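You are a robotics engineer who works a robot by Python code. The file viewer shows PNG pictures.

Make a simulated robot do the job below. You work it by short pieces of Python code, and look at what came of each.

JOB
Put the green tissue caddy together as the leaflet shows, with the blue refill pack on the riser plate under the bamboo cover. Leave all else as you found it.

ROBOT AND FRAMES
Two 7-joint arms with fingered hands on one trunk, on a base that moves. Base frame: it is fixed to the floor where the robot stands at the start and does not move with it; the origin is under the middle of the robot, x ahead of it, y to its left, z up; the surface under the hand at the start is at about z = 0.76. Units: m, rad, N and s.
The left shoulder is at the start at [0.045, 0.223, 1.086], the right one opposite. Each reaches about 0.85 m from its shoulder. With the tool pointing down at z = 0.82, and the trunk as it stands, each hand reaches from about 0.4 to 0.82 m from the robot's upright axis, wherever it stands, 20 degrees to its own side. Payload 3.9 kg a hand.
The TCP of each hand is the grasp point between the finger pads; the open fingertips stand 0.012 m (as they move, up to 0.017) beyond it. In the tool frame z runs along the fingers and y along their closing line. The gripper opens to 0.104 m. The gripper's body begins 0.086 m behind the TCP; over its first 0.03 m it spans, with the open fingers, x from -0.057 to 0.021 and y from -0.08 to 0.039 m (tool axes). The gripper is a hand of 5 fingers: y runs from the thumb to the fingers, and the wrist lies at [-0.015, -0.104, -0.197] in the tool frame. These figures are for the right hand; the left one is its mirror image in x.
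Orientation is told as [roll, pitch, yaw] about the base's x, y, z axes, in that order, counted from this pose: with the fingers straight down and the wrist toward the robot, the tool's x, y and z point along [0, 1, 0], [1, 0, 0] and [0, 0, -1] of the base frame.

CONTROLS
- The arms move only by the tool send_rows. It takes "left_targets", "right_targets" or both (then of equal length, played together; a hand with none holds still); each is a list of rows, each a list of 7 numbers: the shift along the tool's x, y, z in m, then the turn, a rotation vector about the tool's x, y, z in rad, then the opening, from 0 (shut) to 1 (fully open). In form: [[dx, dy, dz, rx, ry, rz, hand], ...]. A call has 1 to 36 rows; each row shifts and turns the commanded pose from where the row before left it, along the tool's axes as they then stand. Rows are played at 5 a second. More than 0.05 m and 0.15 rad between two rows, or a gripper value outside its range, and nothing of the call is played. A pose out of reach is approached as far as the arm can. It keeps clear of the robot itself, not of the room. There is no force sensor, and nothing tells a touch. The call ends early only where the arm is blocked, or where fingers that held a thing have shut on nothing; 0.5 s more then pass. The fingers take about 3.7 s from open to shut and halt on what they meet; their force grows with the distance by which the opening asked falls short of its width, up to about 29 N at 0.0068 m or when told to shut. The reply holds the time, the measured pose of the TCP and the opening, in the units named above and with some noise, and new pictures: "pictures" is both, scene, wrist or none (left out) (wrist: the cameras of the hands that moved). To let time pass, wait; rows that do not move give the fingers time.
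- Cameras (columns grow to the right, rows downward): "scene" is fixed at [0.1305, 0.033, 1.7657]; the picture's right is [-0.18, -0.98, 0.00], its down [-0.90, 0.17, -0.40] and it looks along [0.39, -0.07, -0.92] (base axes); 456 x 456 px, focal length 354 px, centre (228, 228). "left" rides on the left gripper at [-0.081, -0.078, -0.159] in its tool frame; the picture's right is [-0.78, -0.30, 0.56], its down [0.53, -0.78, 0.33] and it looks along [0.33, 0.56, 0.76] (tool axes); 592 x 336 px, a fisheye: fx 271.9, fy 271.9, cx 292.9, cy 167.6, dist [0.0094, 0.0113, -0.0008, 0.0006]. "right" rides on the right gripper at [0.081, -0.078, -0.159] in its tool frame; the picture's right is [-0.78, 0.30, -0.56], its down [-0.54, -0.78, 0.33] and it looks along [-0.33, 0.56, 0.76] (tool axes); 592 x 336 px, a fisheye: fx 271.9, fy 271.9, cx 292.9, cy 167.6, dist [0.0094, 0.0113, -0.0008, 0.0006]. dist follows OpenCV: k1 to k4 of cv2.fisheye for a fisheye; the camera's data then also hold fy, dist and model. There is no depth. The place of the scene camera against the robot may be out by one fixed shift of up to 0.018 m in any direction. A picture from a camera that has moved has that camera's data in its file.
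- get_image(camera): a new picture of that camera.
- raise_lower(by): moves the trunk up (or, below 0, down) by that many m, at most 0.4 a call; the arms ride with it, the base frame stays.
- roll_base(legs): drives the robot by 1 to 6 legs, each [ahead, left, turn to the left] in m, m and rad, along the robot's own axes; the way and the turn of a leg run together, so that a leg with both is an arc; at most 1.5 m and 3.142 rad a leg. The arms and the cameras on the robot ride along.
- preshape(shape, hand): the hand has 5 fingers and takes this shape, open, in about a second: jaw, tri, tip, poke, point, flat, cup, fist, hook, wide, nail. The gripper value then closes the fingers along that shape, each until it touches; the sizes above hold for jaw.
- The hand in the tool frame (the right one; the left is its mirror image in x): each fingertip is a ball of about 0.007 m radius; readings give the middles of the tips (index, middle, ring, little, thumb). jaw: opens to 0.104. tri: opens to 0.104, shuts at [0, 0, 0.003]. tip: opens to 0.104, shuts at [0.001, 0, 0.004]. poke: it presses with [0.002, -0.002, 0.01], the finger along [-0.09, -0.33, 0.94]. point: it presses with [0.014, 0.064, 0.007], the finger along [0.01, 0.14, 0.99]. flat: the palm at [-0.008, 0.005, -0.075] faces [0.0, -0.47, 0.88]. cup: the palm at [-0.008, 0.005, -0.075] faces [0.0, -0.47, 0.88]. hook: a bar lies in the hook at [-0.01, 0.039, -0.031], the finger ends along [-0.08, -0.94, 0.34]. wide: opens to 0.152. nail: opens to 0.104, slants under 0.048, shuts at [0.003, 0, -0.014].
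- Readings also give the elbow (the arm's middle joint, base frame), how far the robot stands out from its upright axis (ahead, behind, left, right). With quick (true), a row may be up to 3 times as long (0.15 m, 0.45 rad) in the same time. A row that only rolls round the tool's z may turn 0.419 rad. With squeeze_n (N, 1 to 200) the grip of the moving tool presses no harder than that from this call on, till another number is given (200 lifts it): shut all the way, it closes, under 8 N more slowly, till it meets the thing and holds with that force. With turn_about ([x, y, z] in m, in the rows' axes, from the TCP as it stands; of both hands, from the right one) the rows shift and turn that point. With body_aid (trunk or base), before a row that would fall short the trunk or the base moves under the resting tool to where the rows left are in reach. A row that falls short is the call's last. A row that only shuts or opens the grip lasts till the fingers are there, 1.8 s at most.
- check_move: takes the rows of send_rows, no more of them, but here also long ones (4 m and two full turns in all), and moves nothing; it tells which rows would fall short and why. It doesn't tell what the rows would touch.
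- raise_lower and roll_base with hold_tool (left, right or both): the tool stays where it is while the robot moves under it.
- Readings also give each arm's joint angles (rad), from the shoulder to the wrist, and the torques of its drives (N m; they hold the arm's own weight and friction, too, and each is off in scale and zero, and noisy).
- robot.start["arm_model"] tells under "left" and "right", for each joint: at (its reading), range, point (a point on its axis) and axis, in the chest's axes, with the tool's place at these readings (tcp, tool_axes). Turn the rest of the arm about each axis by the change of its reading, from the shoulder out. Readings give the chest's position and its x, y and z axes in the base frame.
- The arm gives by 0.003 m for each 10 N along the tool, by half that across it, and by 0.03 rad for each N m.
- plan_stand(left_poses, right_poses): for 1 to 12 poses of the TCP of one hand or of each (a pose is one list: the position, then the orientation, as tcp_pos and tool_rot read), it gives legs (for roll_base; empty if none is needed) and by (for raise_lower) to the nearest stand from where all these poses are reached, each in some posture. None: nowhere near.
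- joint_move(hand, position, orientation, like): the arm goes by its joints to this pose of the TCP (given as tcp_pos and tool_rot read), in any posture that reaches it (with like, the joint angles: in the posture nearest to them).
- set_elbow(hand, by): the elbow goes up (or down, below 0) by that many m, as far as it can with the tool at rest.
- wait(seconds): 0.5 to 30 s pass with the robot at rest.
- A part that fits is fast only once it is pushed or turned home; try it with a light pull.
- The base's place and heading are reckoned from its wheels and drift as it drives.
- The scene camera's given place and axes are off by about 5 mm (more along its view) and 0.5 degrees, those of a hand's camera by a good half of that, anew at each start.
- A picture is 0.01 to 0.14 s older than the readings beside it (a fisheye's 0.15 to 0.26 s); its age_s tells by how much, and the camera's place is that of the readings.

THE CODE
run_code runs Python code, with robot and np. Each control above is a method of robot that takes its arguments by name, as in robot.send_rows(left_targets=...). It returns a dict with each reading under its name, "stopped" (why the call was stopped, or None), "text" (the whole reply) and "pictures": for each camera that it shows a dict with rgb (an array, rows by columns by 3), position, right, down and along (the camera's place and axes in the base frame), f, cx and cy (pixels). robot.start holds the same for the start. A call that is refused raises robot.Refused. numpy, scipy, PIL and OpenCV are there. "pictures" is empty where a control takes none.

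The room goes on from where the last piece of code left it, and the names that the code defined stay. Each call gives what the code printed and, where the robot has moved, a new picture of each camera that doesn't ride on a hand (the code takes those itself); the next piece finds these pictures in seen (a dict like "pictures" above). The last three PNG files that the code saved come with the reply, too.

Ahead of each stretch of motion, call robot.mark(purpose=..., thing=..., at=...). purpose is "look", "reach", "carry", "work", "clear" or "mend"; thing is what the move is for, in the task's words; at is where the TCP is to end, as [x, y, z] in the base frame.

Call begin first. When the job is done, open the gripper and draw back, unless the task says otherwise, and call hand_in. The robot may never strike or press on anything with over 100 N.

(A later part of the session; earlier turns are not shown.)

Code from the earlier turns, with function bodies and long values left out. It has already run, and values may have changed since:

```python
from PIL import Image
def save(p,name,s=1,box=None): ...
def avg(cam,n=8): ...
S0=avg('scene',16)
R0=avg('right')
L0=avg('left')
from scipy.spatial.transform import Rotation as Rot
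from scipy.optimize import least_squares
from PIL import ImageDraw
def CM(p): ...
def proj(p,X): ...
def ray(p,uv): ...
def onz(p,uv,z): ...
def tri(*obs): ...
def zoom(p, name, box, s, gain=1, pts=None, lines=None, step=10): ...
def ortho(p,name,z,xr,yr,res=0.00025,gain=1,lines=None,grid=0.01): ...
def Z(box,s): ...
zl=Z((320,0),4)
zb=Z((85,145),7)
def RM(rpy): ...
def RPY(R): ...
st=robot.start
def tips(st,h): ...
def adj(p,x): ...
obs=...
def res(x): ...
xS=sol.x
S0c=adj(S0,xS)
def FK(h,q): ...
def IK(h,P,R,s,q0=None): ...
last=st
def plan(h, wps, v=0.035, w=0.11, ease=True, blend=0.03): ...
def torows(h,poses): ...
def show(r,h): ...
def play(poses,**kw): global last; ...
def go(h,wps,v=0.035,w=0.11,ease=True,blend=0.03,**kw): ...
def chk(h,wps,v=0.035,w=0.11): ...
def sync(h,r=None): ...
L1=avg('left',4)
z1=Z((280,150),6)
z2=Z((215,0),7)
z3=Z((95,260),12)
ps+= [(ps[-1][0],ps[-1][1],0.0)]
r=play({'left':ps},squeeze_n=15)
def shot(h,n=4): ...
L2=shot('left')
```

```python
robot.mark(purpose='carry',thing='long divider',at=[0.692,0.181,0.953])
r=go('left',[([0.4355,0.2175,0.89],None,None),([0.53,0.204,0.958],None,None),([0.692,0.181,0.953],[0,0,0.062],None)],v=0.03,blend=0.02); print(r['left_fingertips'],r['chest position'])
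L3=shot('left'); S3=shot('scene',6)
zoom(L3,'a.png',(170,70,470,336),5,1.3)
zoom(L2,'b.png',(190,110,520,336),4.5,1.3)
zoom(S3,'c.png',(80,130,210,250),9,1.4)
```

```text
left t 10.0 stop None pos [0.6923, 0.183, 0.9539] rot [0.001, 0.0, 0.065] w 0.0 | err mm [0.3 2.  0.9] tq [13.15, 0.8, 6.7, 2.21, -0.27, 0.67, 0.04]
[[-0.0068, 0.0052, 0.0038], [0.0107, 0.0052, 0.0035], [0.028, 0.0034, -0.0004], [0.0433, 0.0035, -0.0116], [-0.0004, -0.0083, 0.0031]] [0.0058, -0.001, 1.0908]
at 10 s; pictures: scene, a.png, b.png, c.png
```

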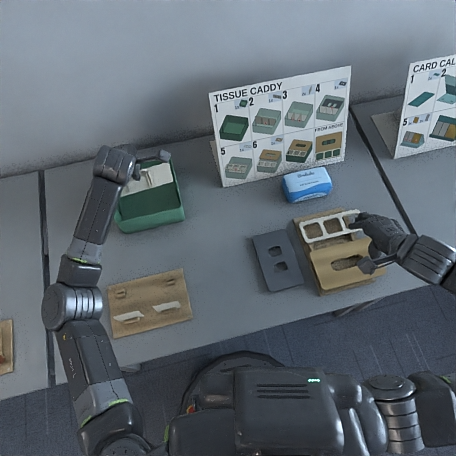

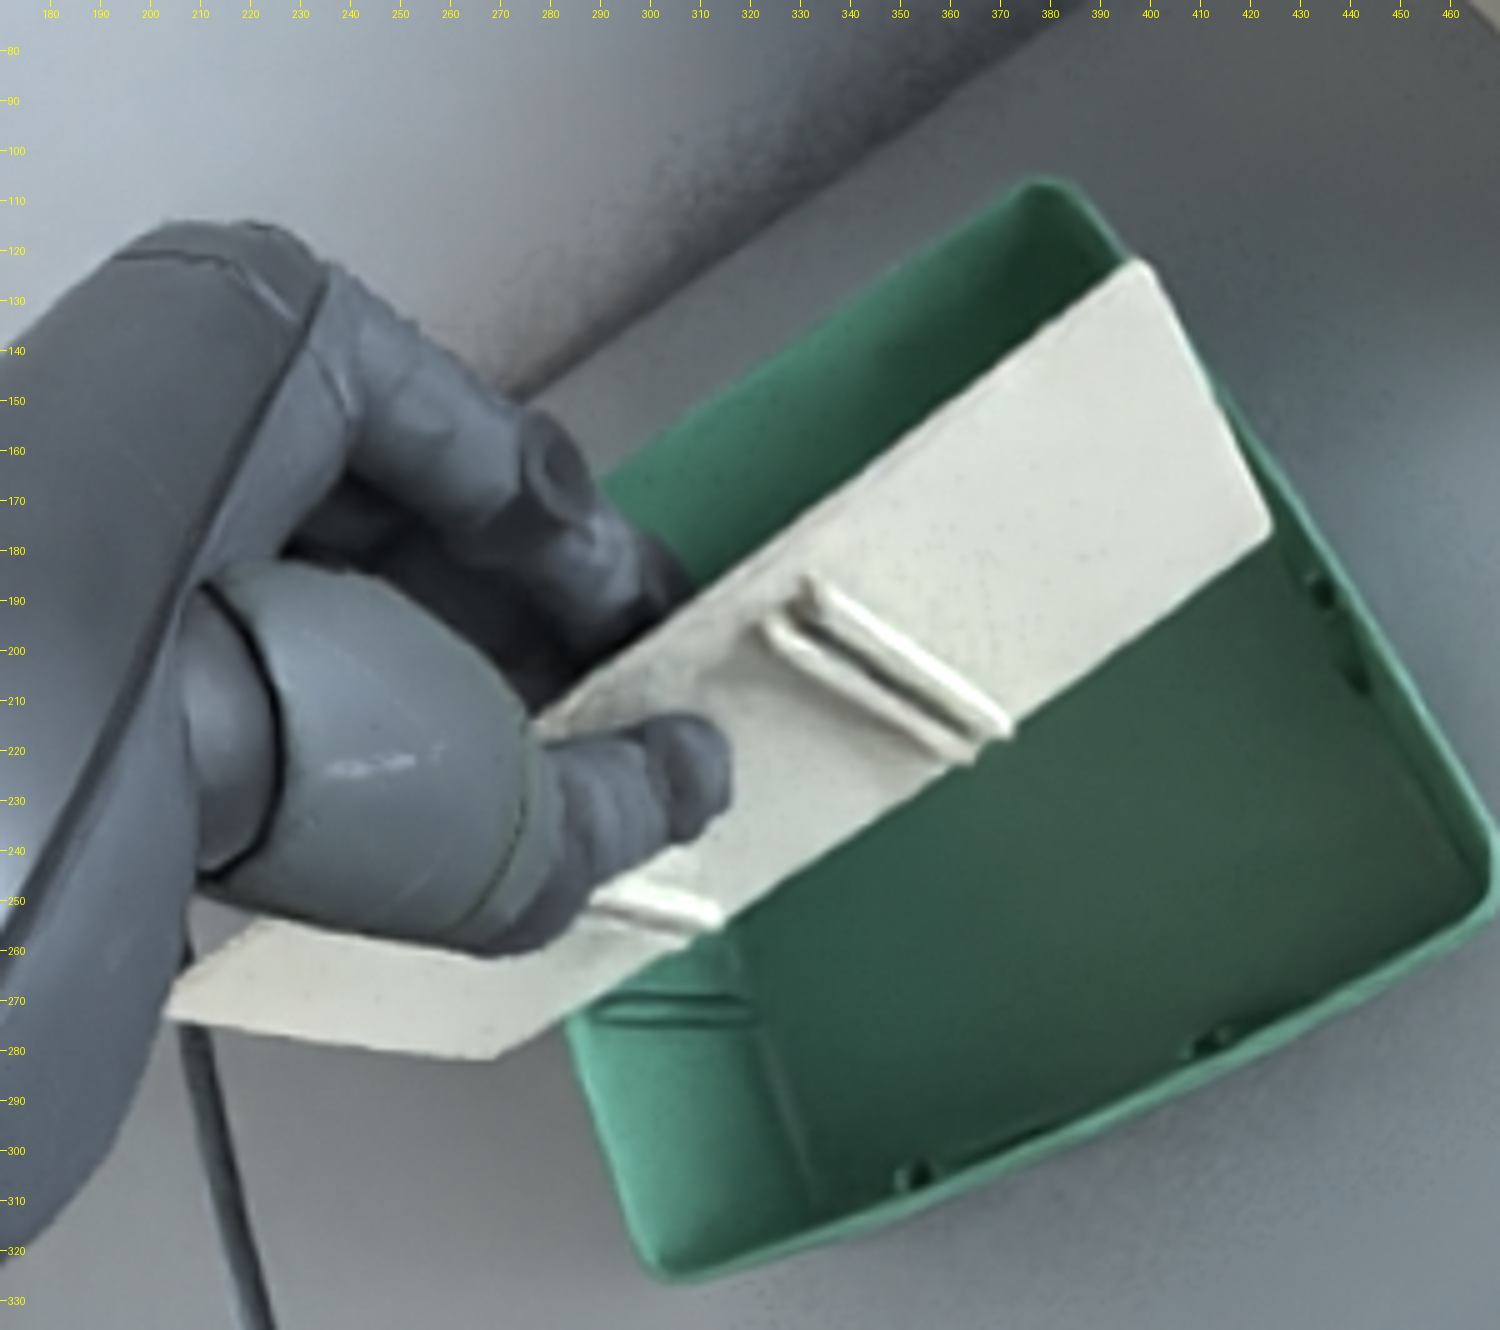

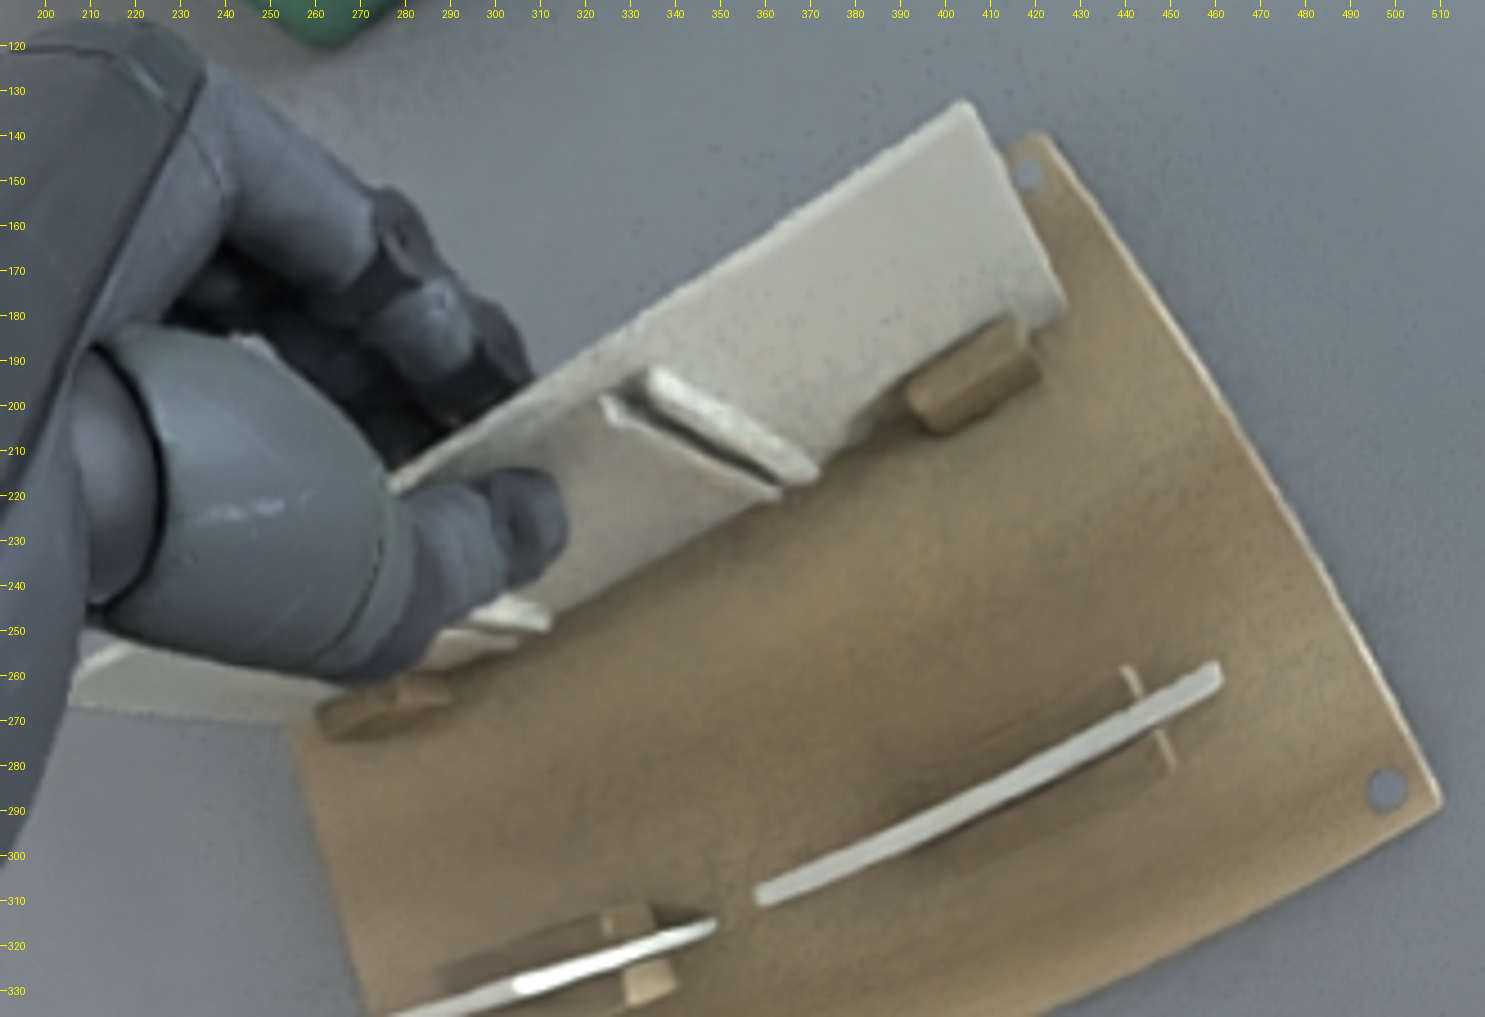

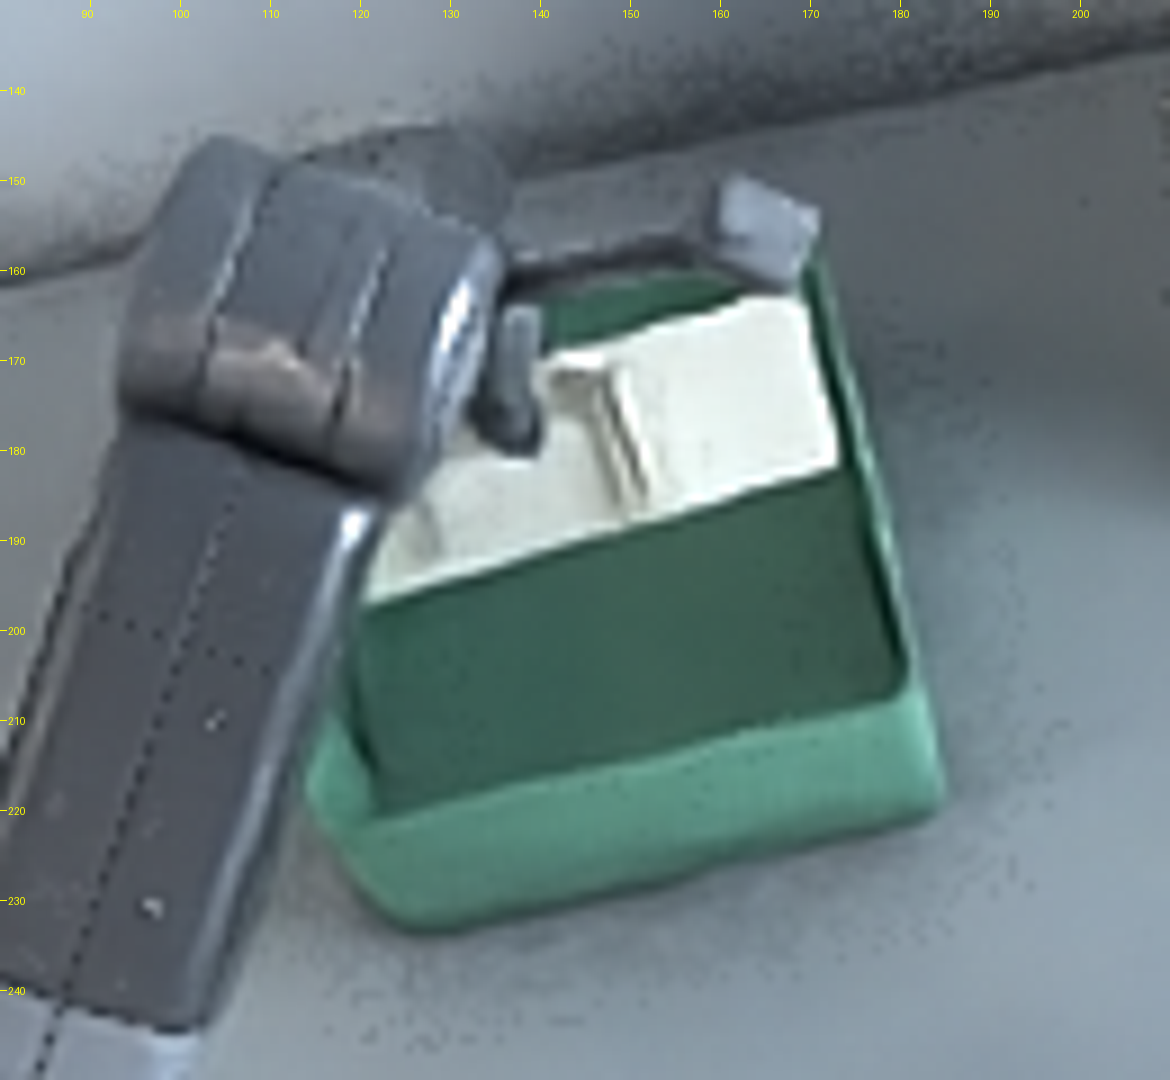

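```python
from scipy.ndimage import map_coordinates, gaussian_filter1d
def edgepts(p,A,B,n=12,w=3.0,sign=0):
    img=np.asarray(p['rgb']).astype(float); A=np.array(A);B=np.array(B); out=[]
    for s in np.linspace(0,1,n):
        X=A+(B-A)*s; uv=proj(p,X); d=proj(p,X+(B-A)*1e-3)-uv; d/=np.linalg.norm(d); nn=np.array([-d[1],d[0]])
        if not(5<uv[0]<img.shape[1]-5 and 4<uv[1]<img.shape[0]-4): continue
        ts=np.arange(-w-2,w+2.01,0.1); prof=0
        for o in(-1.5,-0.75,0,0.75,1.5):
            q=uv+o*d+ts[:,None]*nn-0.5
            prof=prof+np.stack([map_coordinates(img[...,c],[q[:,1],q[:,0]],order=1) for c in range(3)],-1)/5
        gr=gaussian_filter1d(prof,5,axis=0,order=1); g=np.linalg.norm(gr,axis=1)
        if sign: g=g*(np.sign(gr.sum(1))==sign)
        g[np.abs(ts)>w]=0; i=g.argmax()
        if g[i]>0.25 and abs(ts[i])<w-0.15: out.append(uv+ts[i]*nn)
    return np.array(out).reshape(-1,2)
def rays_cam(p,uvs): return np.array([ray(p,uv) for uv in uvs]).reshape(-1,3)@np.linalg.inv(CM(p))
def lineres(p,rc,A,B):
    o=np.array(p['position']); n=np.cross(A-o,B-o); n/=np.linalg.norm(n); return (rc@CM(p))@n*p['f']
def hc(p,x):  # mount correction, given in the camera's own axes
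    M=CM(p); return adj(p,np.r_[x[:3]@M,x[3:]@M])
def Tf(c,rpy):
    R=Rot.from_euler('xyz',rpy).as_matrix(); c=np.array(c)
    return lambda *v: c+R@np.array(v,float)
def drawuv(p,name,box,s,uvs,gain=1.3,lines=None,pts=None):
    zoom(p,name,box,s,gain,lines=lines,pts=pts); im=Image.open(name); d=ImageDraw.Draw(im)
    for uv in uvs:
        u,v=(np.array(uv)-box[:2])*s; d.ellipse([u-2,v-2,u+2,v+2],fill='cyan')
    im.save(name)
class Fit:
    def __init__(s): s.P={}; s.sig={}; s.pri={}
    def add(s,k,v,sig): s.P[k]=np.array(v,float); s.pri[k]=np.array(v,float); s.sig[k]=np.ones(len(s.P[k]))*sig
    def solve(s,fn,keys=None):
        keys=keys or list(s.P); ix=np.cumsum([0]+[len(s.P[k]) for k in keys])
        def un(x): return {**s.P,**{k:x[ix[i]:ix[i+1]] for i,k in enumerate(keys)}}
        pri=np.concatenate([s.pri[k] for k in keys]); sg=np.concatenate([s.sig[k] for k in keys])
        def f(x):
            r=np.array(fn(un(x))); r=np.sign(r)*np.sqrt(2*(np.sqrt(1+r**2)-1)+1e-18)
            return np.r_[r,(x-pri)/sg]
        o=least_squares(f,np.concatenate([s.P[k] for k in keys]),x_scale=0.003,diff_step=None,max_nfev=25)
        s.P=un(o.x); sd=np.sqrt(np.diag(np.linalg.inv(o.jac.T@o.jac))); s.sd={k:sd[ix[i]:ix[i+1]] for i,k in enumerate(keys)}; return o
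za=Z((170,70),5); zc=Z((190,110),4.5); zd=Z((80,130),9)
for z in (0.85,0.856):
    print([onz(L3,za(*q),z) for q in [(610,470),(1000,195),(1100,205),(1480,800),(1440,950),(750,1268),(570,1040),(630,1220)]])
print('BR',tri((L3,za(1273,533)),(adj(S3,xS),zd(840,463))),'BL',tri((L3,za(495,1060)),(adj(S3,xS),zd(262,630))))
zoom(L3,'a.png',(400,160,480,260),13,2.2,step=5)
zoom(L3,'b.png',(265,250,430,336),9,2.0,step=5)
```

```text
[array([0.8091, 0.2229, 0.85  ]), array([0.8177, 0.1039, 0.85  ]), array([0.8004, 0.0851, 0.85  ]), array([0.6469, 0.0767, 0.85  ]), array([0.6257, 0.0946, 0.85  ]), array([0.6158, 0.2459, 0.85  ]), array([0.6776, 0.2753, 0.85  ]), array([0.6333, 0.2719, 0.85  ])]
[array([0.8048, 0.22  , 0.856 ]), array([0.8132, 0.1038, 0.856 ]), array([0.7963, 0.0853, 0.856 ]), array([0.6463, 0.0771, 0.856 ]), array([0.6256, 0.0947, 0.856 ]), array([0.6159, 0.2425, 0.856 ]), array([0.6763, 0.2712, 0.856 ]), array([0.633 , 0.2679, 0.856 ])]
BR (array([0.7002, 0.0907, 0.8827]), [array([-0.6,  1. ]), array([ 0.3, -0.2])]) BL (array([0.674 , 0.2768, 0.8795]), [array([-1.4, -0.8]), array([0.4, 0.5])])
at 10 s; pictures: a.png, b.png
```

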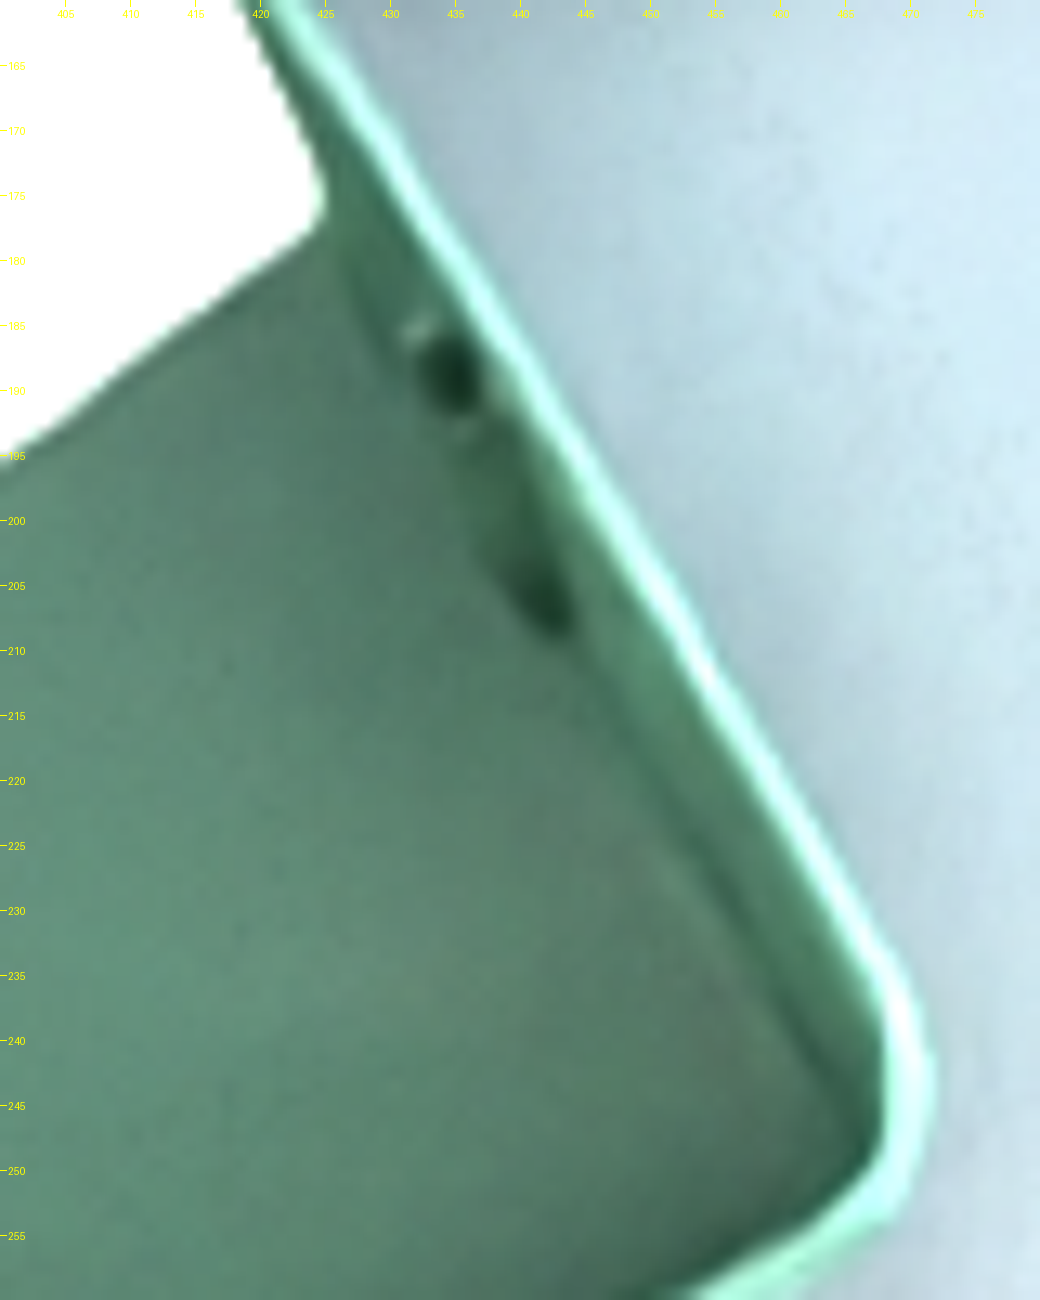

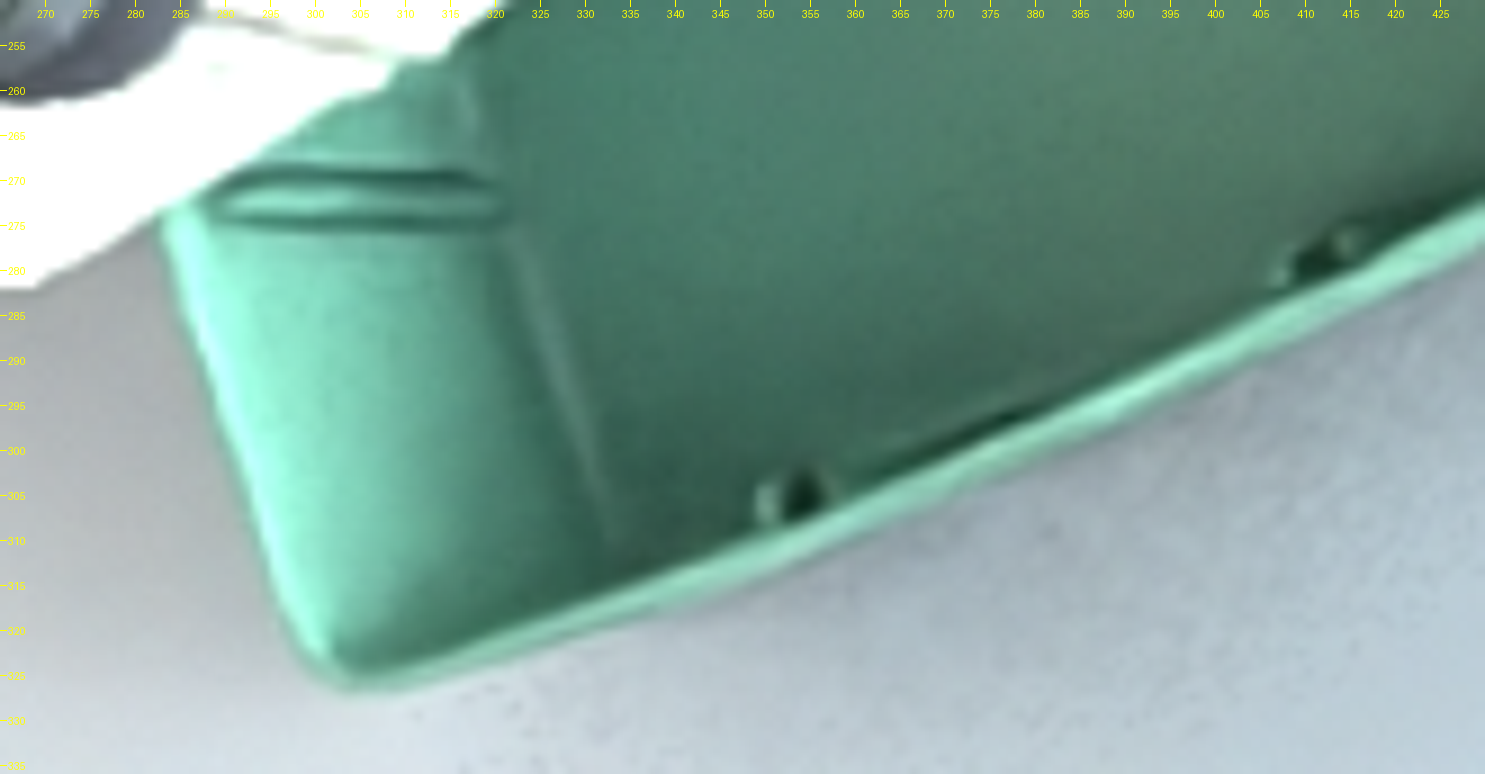

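```python
F=Fit()
F.add('cS',xS,[.01]*3+[.01]*3); F.add('cL',np.zeros(6),[.003]*3+[.005]*3); F.add('cR',np.zeros(6),[.003]*3+[.005]*3)
F.add('box',[0.7155,0.178,0.06],0.05); F.add('bd',[0.096,0.097,0.853,0.760,0.003],[.02,.02,.02,.02,.0005])
F.add('ld',[0.0935,0.087,0.003],[.01,.01,.0005]) # half length,height,thick
F.add('ld0',[0.4345,0.2175,0.767,0,0,0.066],[.01,.01,.01,.001,.03,.05])
F.add('ld3',[0.688,0.184,0.881,0,0.04,0.14],[.01,.01,.01,.05,.1,.1])
IM={'S0':S0,'S3':S3,'L0':L0,'L1':L1,'L2':L2,'L3':L3,'R0':R0}
for k in IM:
    if k[0]!='S': F.add('n'+k,np.zeros(6),[.0004]*3+[.001]*3)
def cam(P,k):
    if k[0]=='S': return adj(adj(IM[k],P['cS']),P['n'+k]) if 'n'+k in P else adj(IM[k],P['cS'])
    return hc(IM[k],P['c'+k[0]]+(P['n'+k] if 'n'+k in P else 0))
def boxline(side,lvl,inner=0,key='box'):
    def f(P):
        a,b,zt,z0,w=P['bd']; T=Tf([P[key][0],P[key][1],0],[0,0,P[key][2]]); a-=inner*w;b-=inner*w; z=zt if lvl=='t' else z0
        return {'F':(T(-a,-b,z),T(-a,b,z)),'B':(T(a,-b,z),T(a,b,z)),'L':(T(-a,b,z),T(a,b,z)),'R':(T(-a,-b,z),T(a,-b,z))}[side]
    return f
def plline(key,dk,side,face):
    def f(P):
        l,H,t=P[dk]; T=Tf(P[key][:3],P[key][3:]); x=face*t/2
        return {'T':(T(x,-l,H),T(x,l,H)),'B':(T(x,-l,0),T(x,l,0)),'L':(T(x,l,0),T(x,l,H)),'R':(T(x,-l,0),T(x,-l,H))}[side]
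    return f
# (image, line, s0, s1, weight)
LN=[('L3',boxline('B','t'),.12,.7,1),('L3',boxline('R','t'),.1,.45,1),('L3',boxline('R','t',1),.1,.3,1),('L3',boxline('R','t',1),.8,.9,1),('L3',boxline('F','t'),.1,.88,1),('L3',boxline('F','t',1),.1,.85,1),('L3',boxline('L','t'),.1,.32,1),
('L1',boxline('F','b'),.12,.85,.5),('L1',boxline('F','t',1),.1,.75,1),('L1',boxline('L','t'),.12,.88,1),('L1',boxline('B','t'),.45,.88,1),
('L2',boxline('F','b'),.12,.85,.5),('L2',boxline('F','t',1),.25,.75,1),('L2',boxline('L','t'),.12,.88,1),
('L0',boxline('F','b'),.12,.88,.5),('L0',boxline('L','b'),.12,.85,.5),('L0',boxline('F','t',1),.55,.88,1),('L0',boxline('L','t',1),.12,.6,1),
('S0',boxline('F','t',1),.12,.85,1),('S0',boxline('L','t'),.12,.88,1),('S0',boxline('B','t'),.12,.88,1),('S0',boxline('R','t',1),.45,.88,.7),('S0',boxline('F','b'),.15,.85,.4),
('L1',plline('ld0','ld','T',1),.05,.52,1),('L1',plline('ld0','ld','B',-1),.38,.6,1),('L1',plline('ld0','ld','R',-1),.1,.9,1),
('L0',plline('ld0','ld','T',1),.4,.95,1),('L0',plline('ld0','ld','L',-1),.3,.9,.5),
('S0',plline('ld0','ld','T',1),.05,.95,.7),('S0',plline('ld0','ld','B',-1),.38,.6,.5),('S0',plline('ld0','ld','L',-1),.3,.7,.3),('S0',plline('ld0','ld','R',0),.3,.7,.3),
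('L3',plline('ld3','ld','T',1),.04,.58,1),('L3',plline('ld3','ld','T',1),.9,.96,.6),('L3',plline('ld3','ld','B',-1),.04,.27,1),('L3',plline('ld3','ld','B',-1),.73,.95,1),('L3',plline('ld3','ld','L',-1),.1,.9,1),('L3',plline('ld3','ld','R',-1),.06,.4,1),('L3',plline('ld3','ld','R',-1),.7,.9,.5),
('S3',plline('ld3','ld','B',-1),.04,.78,1),('S3',plline('ld3','ld','R',0),.1,.8,.6),('S3',plline('ld3','ld','T',1),.12,.35,.6)]
def detect(LN,w=2.0):
    out=[]
    for k,f,s0,s1,wt,*sg in LN:
        A,B=f(F.P); p=cam(F.P,k); uv=edgepts(p,A+(B-A)*s0,A+(B-A)*s1,10,w,*(sg)); out.append((k,f,uv,rays_cam(p,uv),wt))
    return out
PT={'scFR':[('L0',zl(1064,383)),('L1',z1(880,110)),('L2',zc(1027,174))],'scNR':[('L1',z1(1272,797)),('L2',zc(1386,790))],
'bFR':[('L0',zl(1060,357)),('L1',z1(892,58)),('L2',zc(1042,131)),('S0',z3(1053,92)),('R0',(23.5,34))],'bNR':[('L1',z1(1334,810)),('L2',zc(1443,803)),('S0',z3(1175,697))],'bNL':[('L0',zl(835,1289)),('S0',z3(220,953))]}
for k in ['rackFL','rackNL','rh1','rh2','fh1','fh2','pack']: PT[k]=[('R0',obs[k][0][1]),('S0',obs[k][1][1])]
KN=[('L0',tips(st,'left')[0],(285.0,151.3)),('L0',tips(st,'left')[2],(253.0,170.2)),('R0',tips(st,'right')[0],(303.0,152.6)),('R0',tips(st,'right')[2],(335.0,172.0))]
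def mkres(D,PT={},KN=[],extra=None):
    ks=set([d[0] for d in D]+[k for o in PT.values() for k,_ in o]+[k[0] for k in KN])
    def fn(P):
        C={k:cam(P,k) for k in ks}; out=[]
        for k,f,uv,rc,wt in D: out+=list(lineres(C[k],rc,*f(P))*wt)
        for n,o in PT.items():
            X=tri(*[(C[k],uv) for k,uv in o])[0]
            for k,uv in o: out+=list((proj(C[k],X)-uv)*(2.5 if n[:2]=='sc' else 1.5))
        for k,X,uv in KN: out+=list((proj(C[k],X)-uv)*0.7)
        if extra: out+=list(extra(P))
        return out
    return fn
def report(D):
    for i,(k,f,uv,rc,wt) in enumerate(D):
        e=lineres(cam(F.P,k),rc,*f(F.P)); print('%d:%s n%d %.2f/%.2f'%(i,k,len(e),e.mean() if len(e) else 0,e.std() if len(e) else 0),end='; ')
    print()
for w in (3,1.8):
    D=detect(LN,w); F.solve(mkres(D,PT,KN))
for k in ['cS','cL','cR','box','bd','ld','ld0','ld3']: print(k,F.P[k],F.sd[k])
report(D)
for n,k,box,s in (('a.png','L3',(170,70,480,336),5),('b.png','L1',(200,0,460,280),4.5)):
    drawuv(cam(F.P,k),n,box,s,[u for d in D if d[0]==k for u in d[2]],lines=[d[1](F.P) for d in D if d[0]==k])
```

```text
Traceback (most recent call last):
  File "code14", line 3, in <module>
    F.add('cS',xS,[.01]*3+[.01]*3); F.add('cL',np.zeros(6),[.003]*3+[.005]*3); F.add('cR',np.zeros(6),[.003]*3+[.005]*3)
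    ~~~~~^^^^^^^^^^^^^^^^^^^^^^^^^
  File "code13", line 32, in add
    def add(s,k,v,sig): s.P[k]=np.array(v,float); s.pri[k]=np.array(v,float); s.sig[k]=np.ones(len(s.P[k]))*sig
                                                                                       ~~~~~~~~~~~~~~~~~~~~^~~~
ValueError: operands could not be broadcast together with shapes (7,) (6,)
at 10 s; pictures: none, as the robot has not moved
```

```python
import linecache
xS=xS[:6]
src=''.join(linecache.getlines('code14')); print(len(src)); exec(src)
```

```text
4888
cS [ 0.0085  0.0013 -0.0083  0.0051 -0.0117 -0.0124] [0.0051 0.0063 0.0031 0.0054 0.0053 0.0031]
cL [-0.0017 -0.0003  0.001  -0.0042  0.0033  0.0038] [0.0011 0.0011 0.0021 0.003  0.003  0.0019]
cR [ 0.001  -0.0001 -0.0012  0.0002 -0.0008 -0.0023] [0.0013 0.0013 0.0022 0.0043 0.004  0.003 ]
box [0.715  0.1821 0.0637] [0.0016 0.0012 0.0035]
bd [0.0926 0.0969 0.8521 0.7591 0.0008] [0.0004 0.0003 0.0017 0.002  0.0003]
ld [0.0929 0.0866 0.0031] [0.0011 0.0025 0.0005]
ld0 [ 0.435   0.2184  0.7687 -0.     -0.0011  0.0631] [0.0016 0.0016 0.0037 0.001  0.0098 0.0067]
ld3 [0.688  0.1834 0.883  0.0367 0.059  0.1641] [0.0017 0.0015 0.003  0.0153 0.015  0.008 ]
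0:L3 n8 0.14/0.82; 1:L3 n10 -0.50/0.16; 2:L3 n10 0.38/0.18; 3:L3 n8 0.23/0.17; 4:L3 n10 0.35/0.20; 5:L3 n10 -0.44/0.21; 6:L3 n10 0.31/0.13; 7:L1 n10 0.01/0.42; 8:L1 n10 0.10/0.22; 9:L1 n10 -0.12/0.27; 10:L1 n10 0.03/0.15; 11:L2 n10 0.21/0.27; 12:L2 n10 0.20/0.11; 13:L2 n10 -0.00/0.29; 14:L0 n10 -0.17/0.25; 15:L0 n7 -0.42/0.59; 16:L0 n6 -0.21/0.07; 17:L0 n8 -0.23/0.14; 18:S0 n10 0.07/0.16; 19:S0 n9 0.11/0.48; 20:S0 n10 -0.27/0.70; 21:S0 n10 -0.39/0.07; 22:S0 n10 -0.07/0.24; 23:L1 n10 -0.05/0.14; 24:L1 n10 0.02/0.30; 25:L1 n10 -0.00/0.16; 26:L0 n9 0.04/0.08; 27:L0 n2 1.19/0.96; 28:S0 n10 0.17/0.12; 29:S0 n10 0.09/0.09; 30:S0 n10 -0.44/0.14; 31:S0 n10 0.04/0.03; 32:L3 n2 -0.90/0.80; 33:L3 n10 0.37/0.17; 34:L3 n10 0.13/0.11; 35:L3 n10 -0.14/0.25; 36:L3 n10 -0.01/0.20; 37:L3 n10 -0.01/0.32; 38:L3 n0 0.00/0.00; 39:S3 n10 -0.04/0.09; 40:S3 n10 0.18/0.13; 41:S3 n10 0.07/0.13;
at 10 s; pictures: a.png, b.png
```

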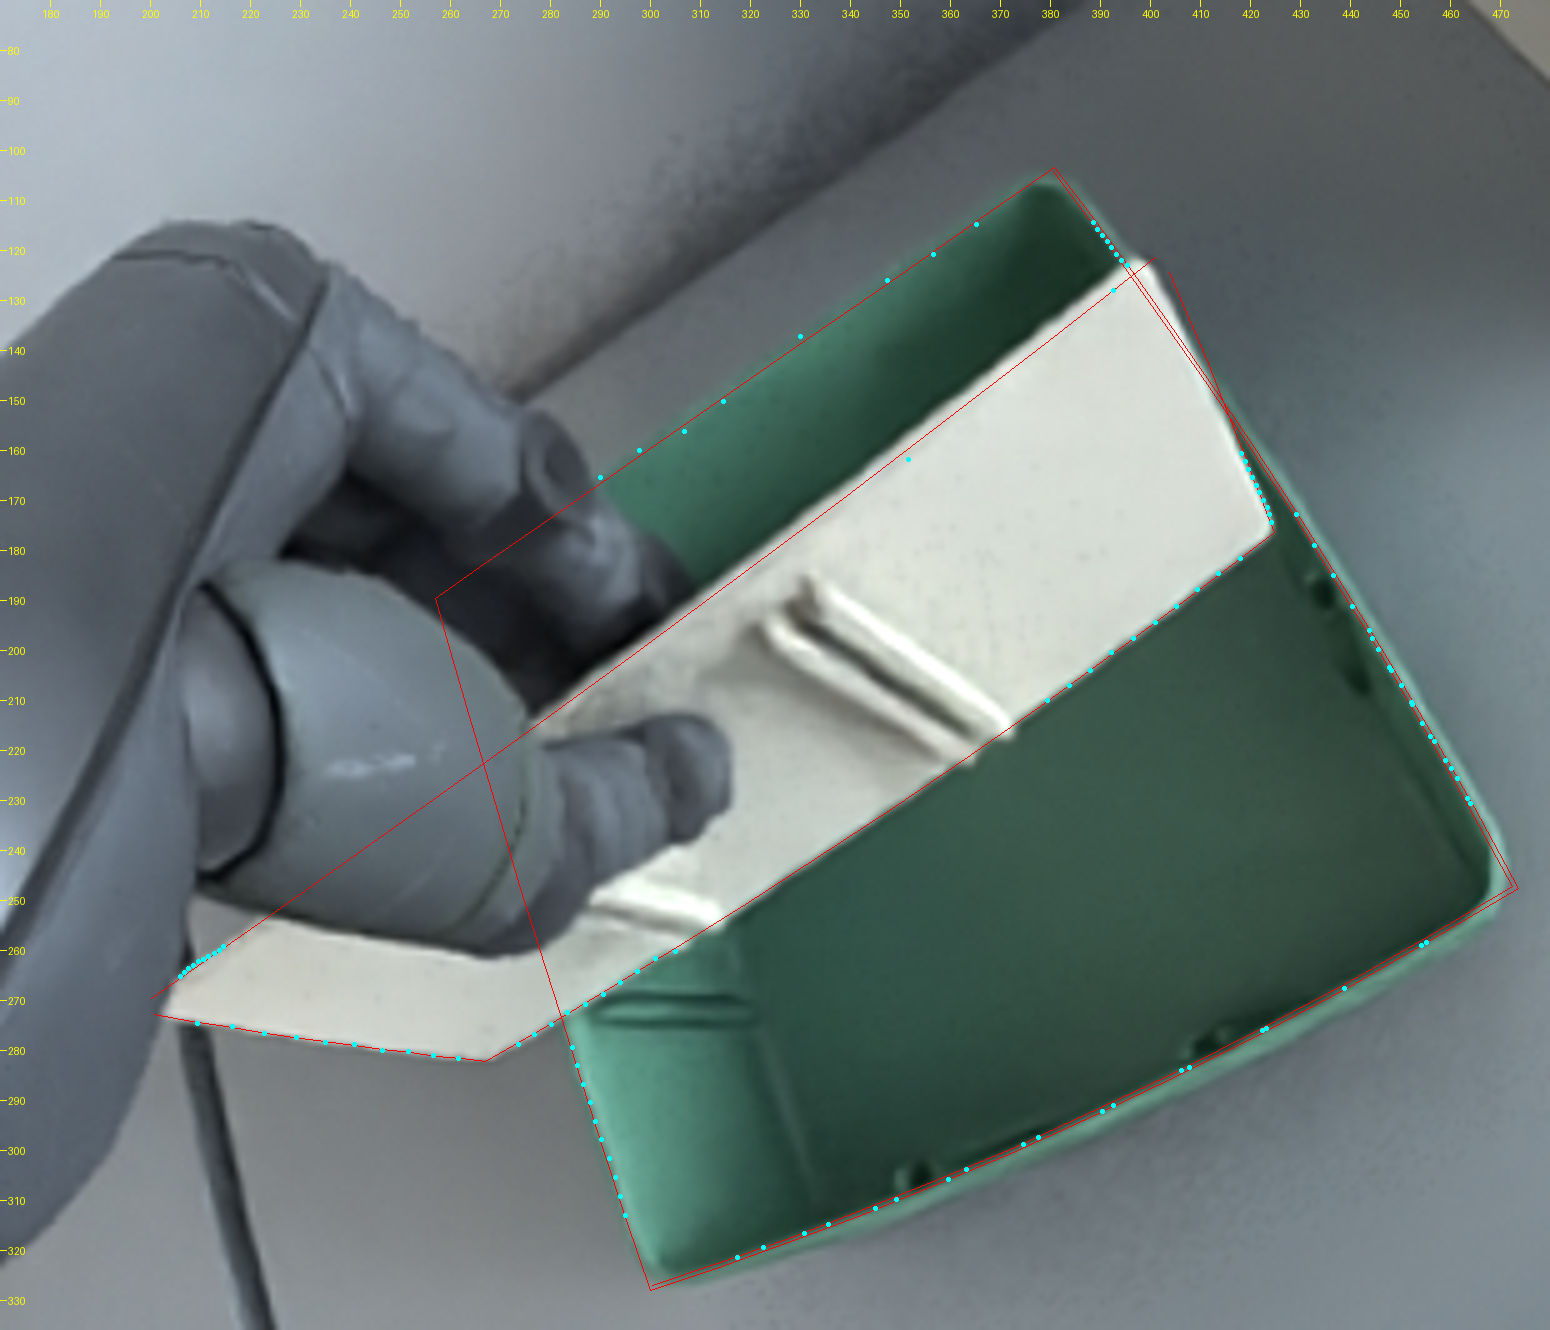

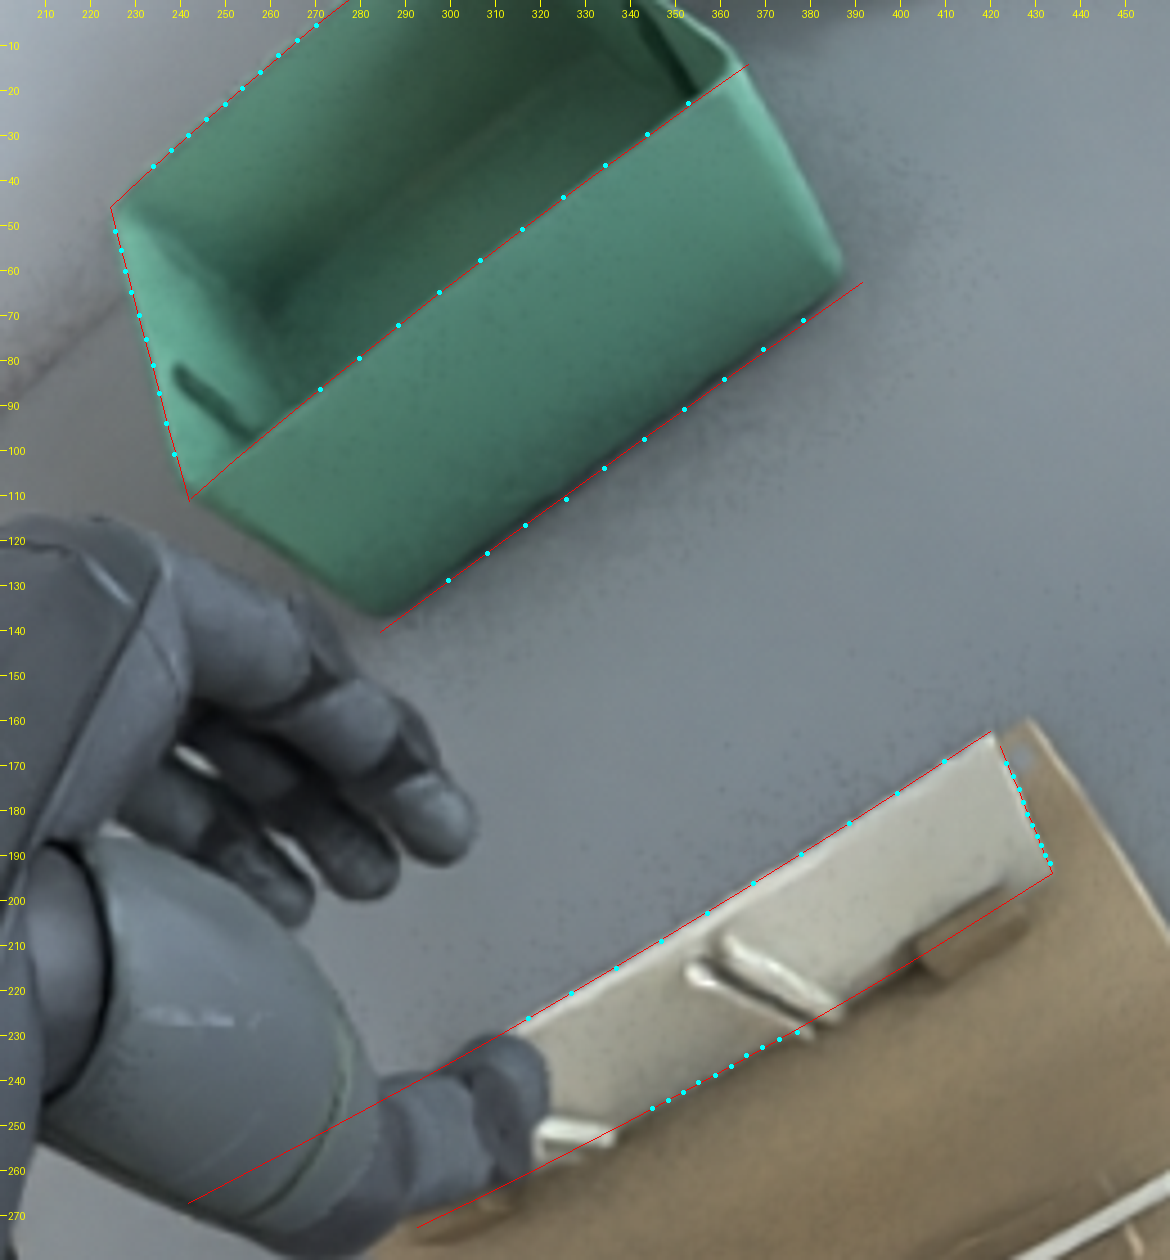

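```python
def greenimg(p):
    q=dict(p); a=np.asarray(p['rgb']).astype(float); g=a[...,1]-(a[...,0]+a[...,2])/2; q['rgb']=np.stack([g]*3,-1)*1.5; return q
def detect(LN,w=2.0):
    out=[]
    for k,f,s0,s1,wt,*o in LN:
        o=o[0] if o else {}
        A,B=f(F.P); p=cam(F.P,k); uv=edgepts(greenimg(p) if o.get('g') else p,A+(B-A)*s0,A+(B-A)*s1,o.get('n',10),w*o.get('w',1),o.get('s',0)); out.append((k,f,uv,rays_cam(p,uv),wt))
    return out
LN=[tuple(l[:5]) for l in LN]
for i in (0,1,4,6,9,10,13,19,20): LN[i]=LN[i]+({'g':1,'w':1.4},)
for i in (7,11,14,15,22): LN[i]=LN[i][:4]+(0.25,)
for i in (32,37,38): LN[i]=LN[i]+({'w':1.8},)
F.P['bd'][4]=0.003; F.P['bd'][:2]+=0.001
z4=Z((400,160),13); z5=Z((265,250),9)
F.add('rail',[-0.028,0.843,0.031],[.01,.004,.01]) # x of side groove, z top of rails, y of front grooves
def BT(P,key='box'): return Tf([P[key][0],P[key][1],0],[0,0,P[key][2]])
def pinch(P,key,r):
    t=tips(r,'left'); m=(t[4]+(t[0]*0.62+t[1]*0.38))/2; n=Rot.from_euler('xyz',P[key][3:]).as_matrix()[:,0]
    return (m-P[key][:3])@n/0.0008
def ex(P):
    a,b,zt,z0,w=P['bd']; T=BT(P); gx,gz,gy=P['rail']; c=cam(P,'L3')
    out=list(proj(c,T(gx,-b+w+0.002,gz))-z4(447,368))+list(proj(c,T(-a+w+0.002,gy,gz))-z5(798,495))+list(proj(c,T(-a+w+0.002,-gy,gz))-z5(1314,260))
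    out+=list(lineres(c,rays_cam(c,[z5(260,200),z5(350,202),z5(450,202)]),T(gx,b-w-0.001,0.76),T(gx,b-w-0.001,0.85))*0.0)
    return out+[pinch(P,'ld3',L3['st'])]
for w in (2.5,1.6):
    D=detect(LN,w); F.solve(mkres(D,PT,KN,ex))
for k in ['cS','cL','cR','box','bd','rail','ld','ld0','ld3']: print(k,F.P[k],F.sd[k])
report(D); print(np.round(ex(F.P),2))
def raillines(P,key='box',gap=0.00225,th=0.002,dp=0.004):
    a,b,zt,z0,w=P['bd']; T=BT(P,key); gx,gz,gy=P['rail']; out=[]
    for s in(1,-1):
        for e in(1,-1):
            out.append([T(gx+e*gap,s*(b-w),gz),T(gx+e*gap,s*(b-w-dp),gz),T(gx+e*gap,s*(b-w-dp),z0+0.004)])
            out.append([T(-a+w,s*gy+e*gap,gz),T(-a+w+dp,s*gy+e*gap,gz)])
    return out
drawuv(cam(F.P,'L3'),'a.png',(170,70,480,336),5,[u for d in D if d[0]=='L3' for u in d[2]],lines=[d[1](F.P) for d in D if d[0]=='L3']+raillines(F.P))
zoom(cam(F.P,'L3'),'b.png',(270,250,340,300),16,1.6,lines=raillines(F.P),step=5)
zoom(cam(F.P,'L1'),'c.png',(220,65,280,115),16,1.6,lines=raillines(F.P),step=5)
```

```text
cS [ 0.0106  0.0021 -0.0069  0.0041 -0.0086 -0.0119] [0.005  0.0061 0.0031 0.0053 0.0052 0.0031]
cL [-0.0008  0.0008 -0.0006 -0.0016 -0.0001  0.0046] [0.0011 0.001  0.0016 0.0029 0.003  0.0019]
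cR [ 0.001  -0.0001 -0.0017 -0.0001 -0.0011 -0.0034] [0.0013 0.0013 0.0021 0.0043 0.004  0.0029]
box [0.7137 0.1815 0.0624] [0.0011 0.0011 0.0035]
bd [0.0949 0.0984 0.8532 0.763  0.0029] [0.0004 0.0003 0.0014 0.0021 0.0003]
rail [-0.023   0.8456  0.0319] [0.0014 0.0026 0.0009]
ld [0.0935 0.0881 0.0029] [0.0008 0.0022 0.0005]
ld0 [ 0.4341  0.2189  0.768  -0.     -0.0068  0.0605] [0.0014 0.0012 0.0035 0.001  0.0091 0.0066]
ld3 [0.687  0.1836 0.8832 0.0136 0.061  0.1559] [0.001  0.0011 0.0023 0.0088 0.0127 0.0056]
0:L3 n10 0.00/0.11; 1:L3 n10 -0.24/0.14; 2:L3 n10 0.33/0.16; 3:L3 n7 0.15/0.05; 4:L3 n10 -0.59/0.33; 5:L3 n10 0.12/0.19; 6:L3 n10 0.42/0.11; 7:L1 n10 0.07/0.36; 8:L1 n10 0.20/0.16; 9:L1 n10 -0.08/0.12; 10:L1 n10 -0.02/0.10; 11:L2 n10 -0.03/0.36; 12:L2 n10 0.34/0.10; 13:L2 n10 0.09/0.15; 14:L0 n10 0.18/0.24; 15:L0 n10 -0.45/0.29; 16:L0 n6 -0.21/0.07; 17:L0 n8 -0.49/0.10; 18:S0 n10 0.07/0.14; 19:S0 n10 0.03/0.06; 20:S0 n10 0.01/0.07; 21:S0 n10 -0.51/0.09; 22:S0 n10 0.08/0.24; 23:L1 n10 -0.03/0.13; 24:L1 n10 0.00/0.23; 25:L1 n10 0.01/0.15; 26:L0 n9 -0.04/0.04; 27:L0 n6 -0.15/0.17; 28:S0 n10 0.30/0.11; 29:S0 n10 0.08/0.09; 30:S0 n10 -0.22/0.09; 31:S0 n10 0.00/0.04; 32:L3 n9 0.05/0.16; 33:L3 n10 -0.04/0.24; 34:L3 n10 0.03/0.08; 35:L3 n10 0.03/0.28; 36:L3 n10 0.03/0.22; 37:L3 n10 -0.03/0.09; 38:L3 n10 -0.00/0.07; 39:S3 n10 -0.12/0.12; 40:S3 n10 0.23/0.10; 41:S3 n10 -0.37/0.12; 
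[ 0.88 -0.37  0.69  1.05  0.72  0.94 -0.   -0.   -0.   -0.65]
at 10 s; pictures: a.png, b.png, c.png
```

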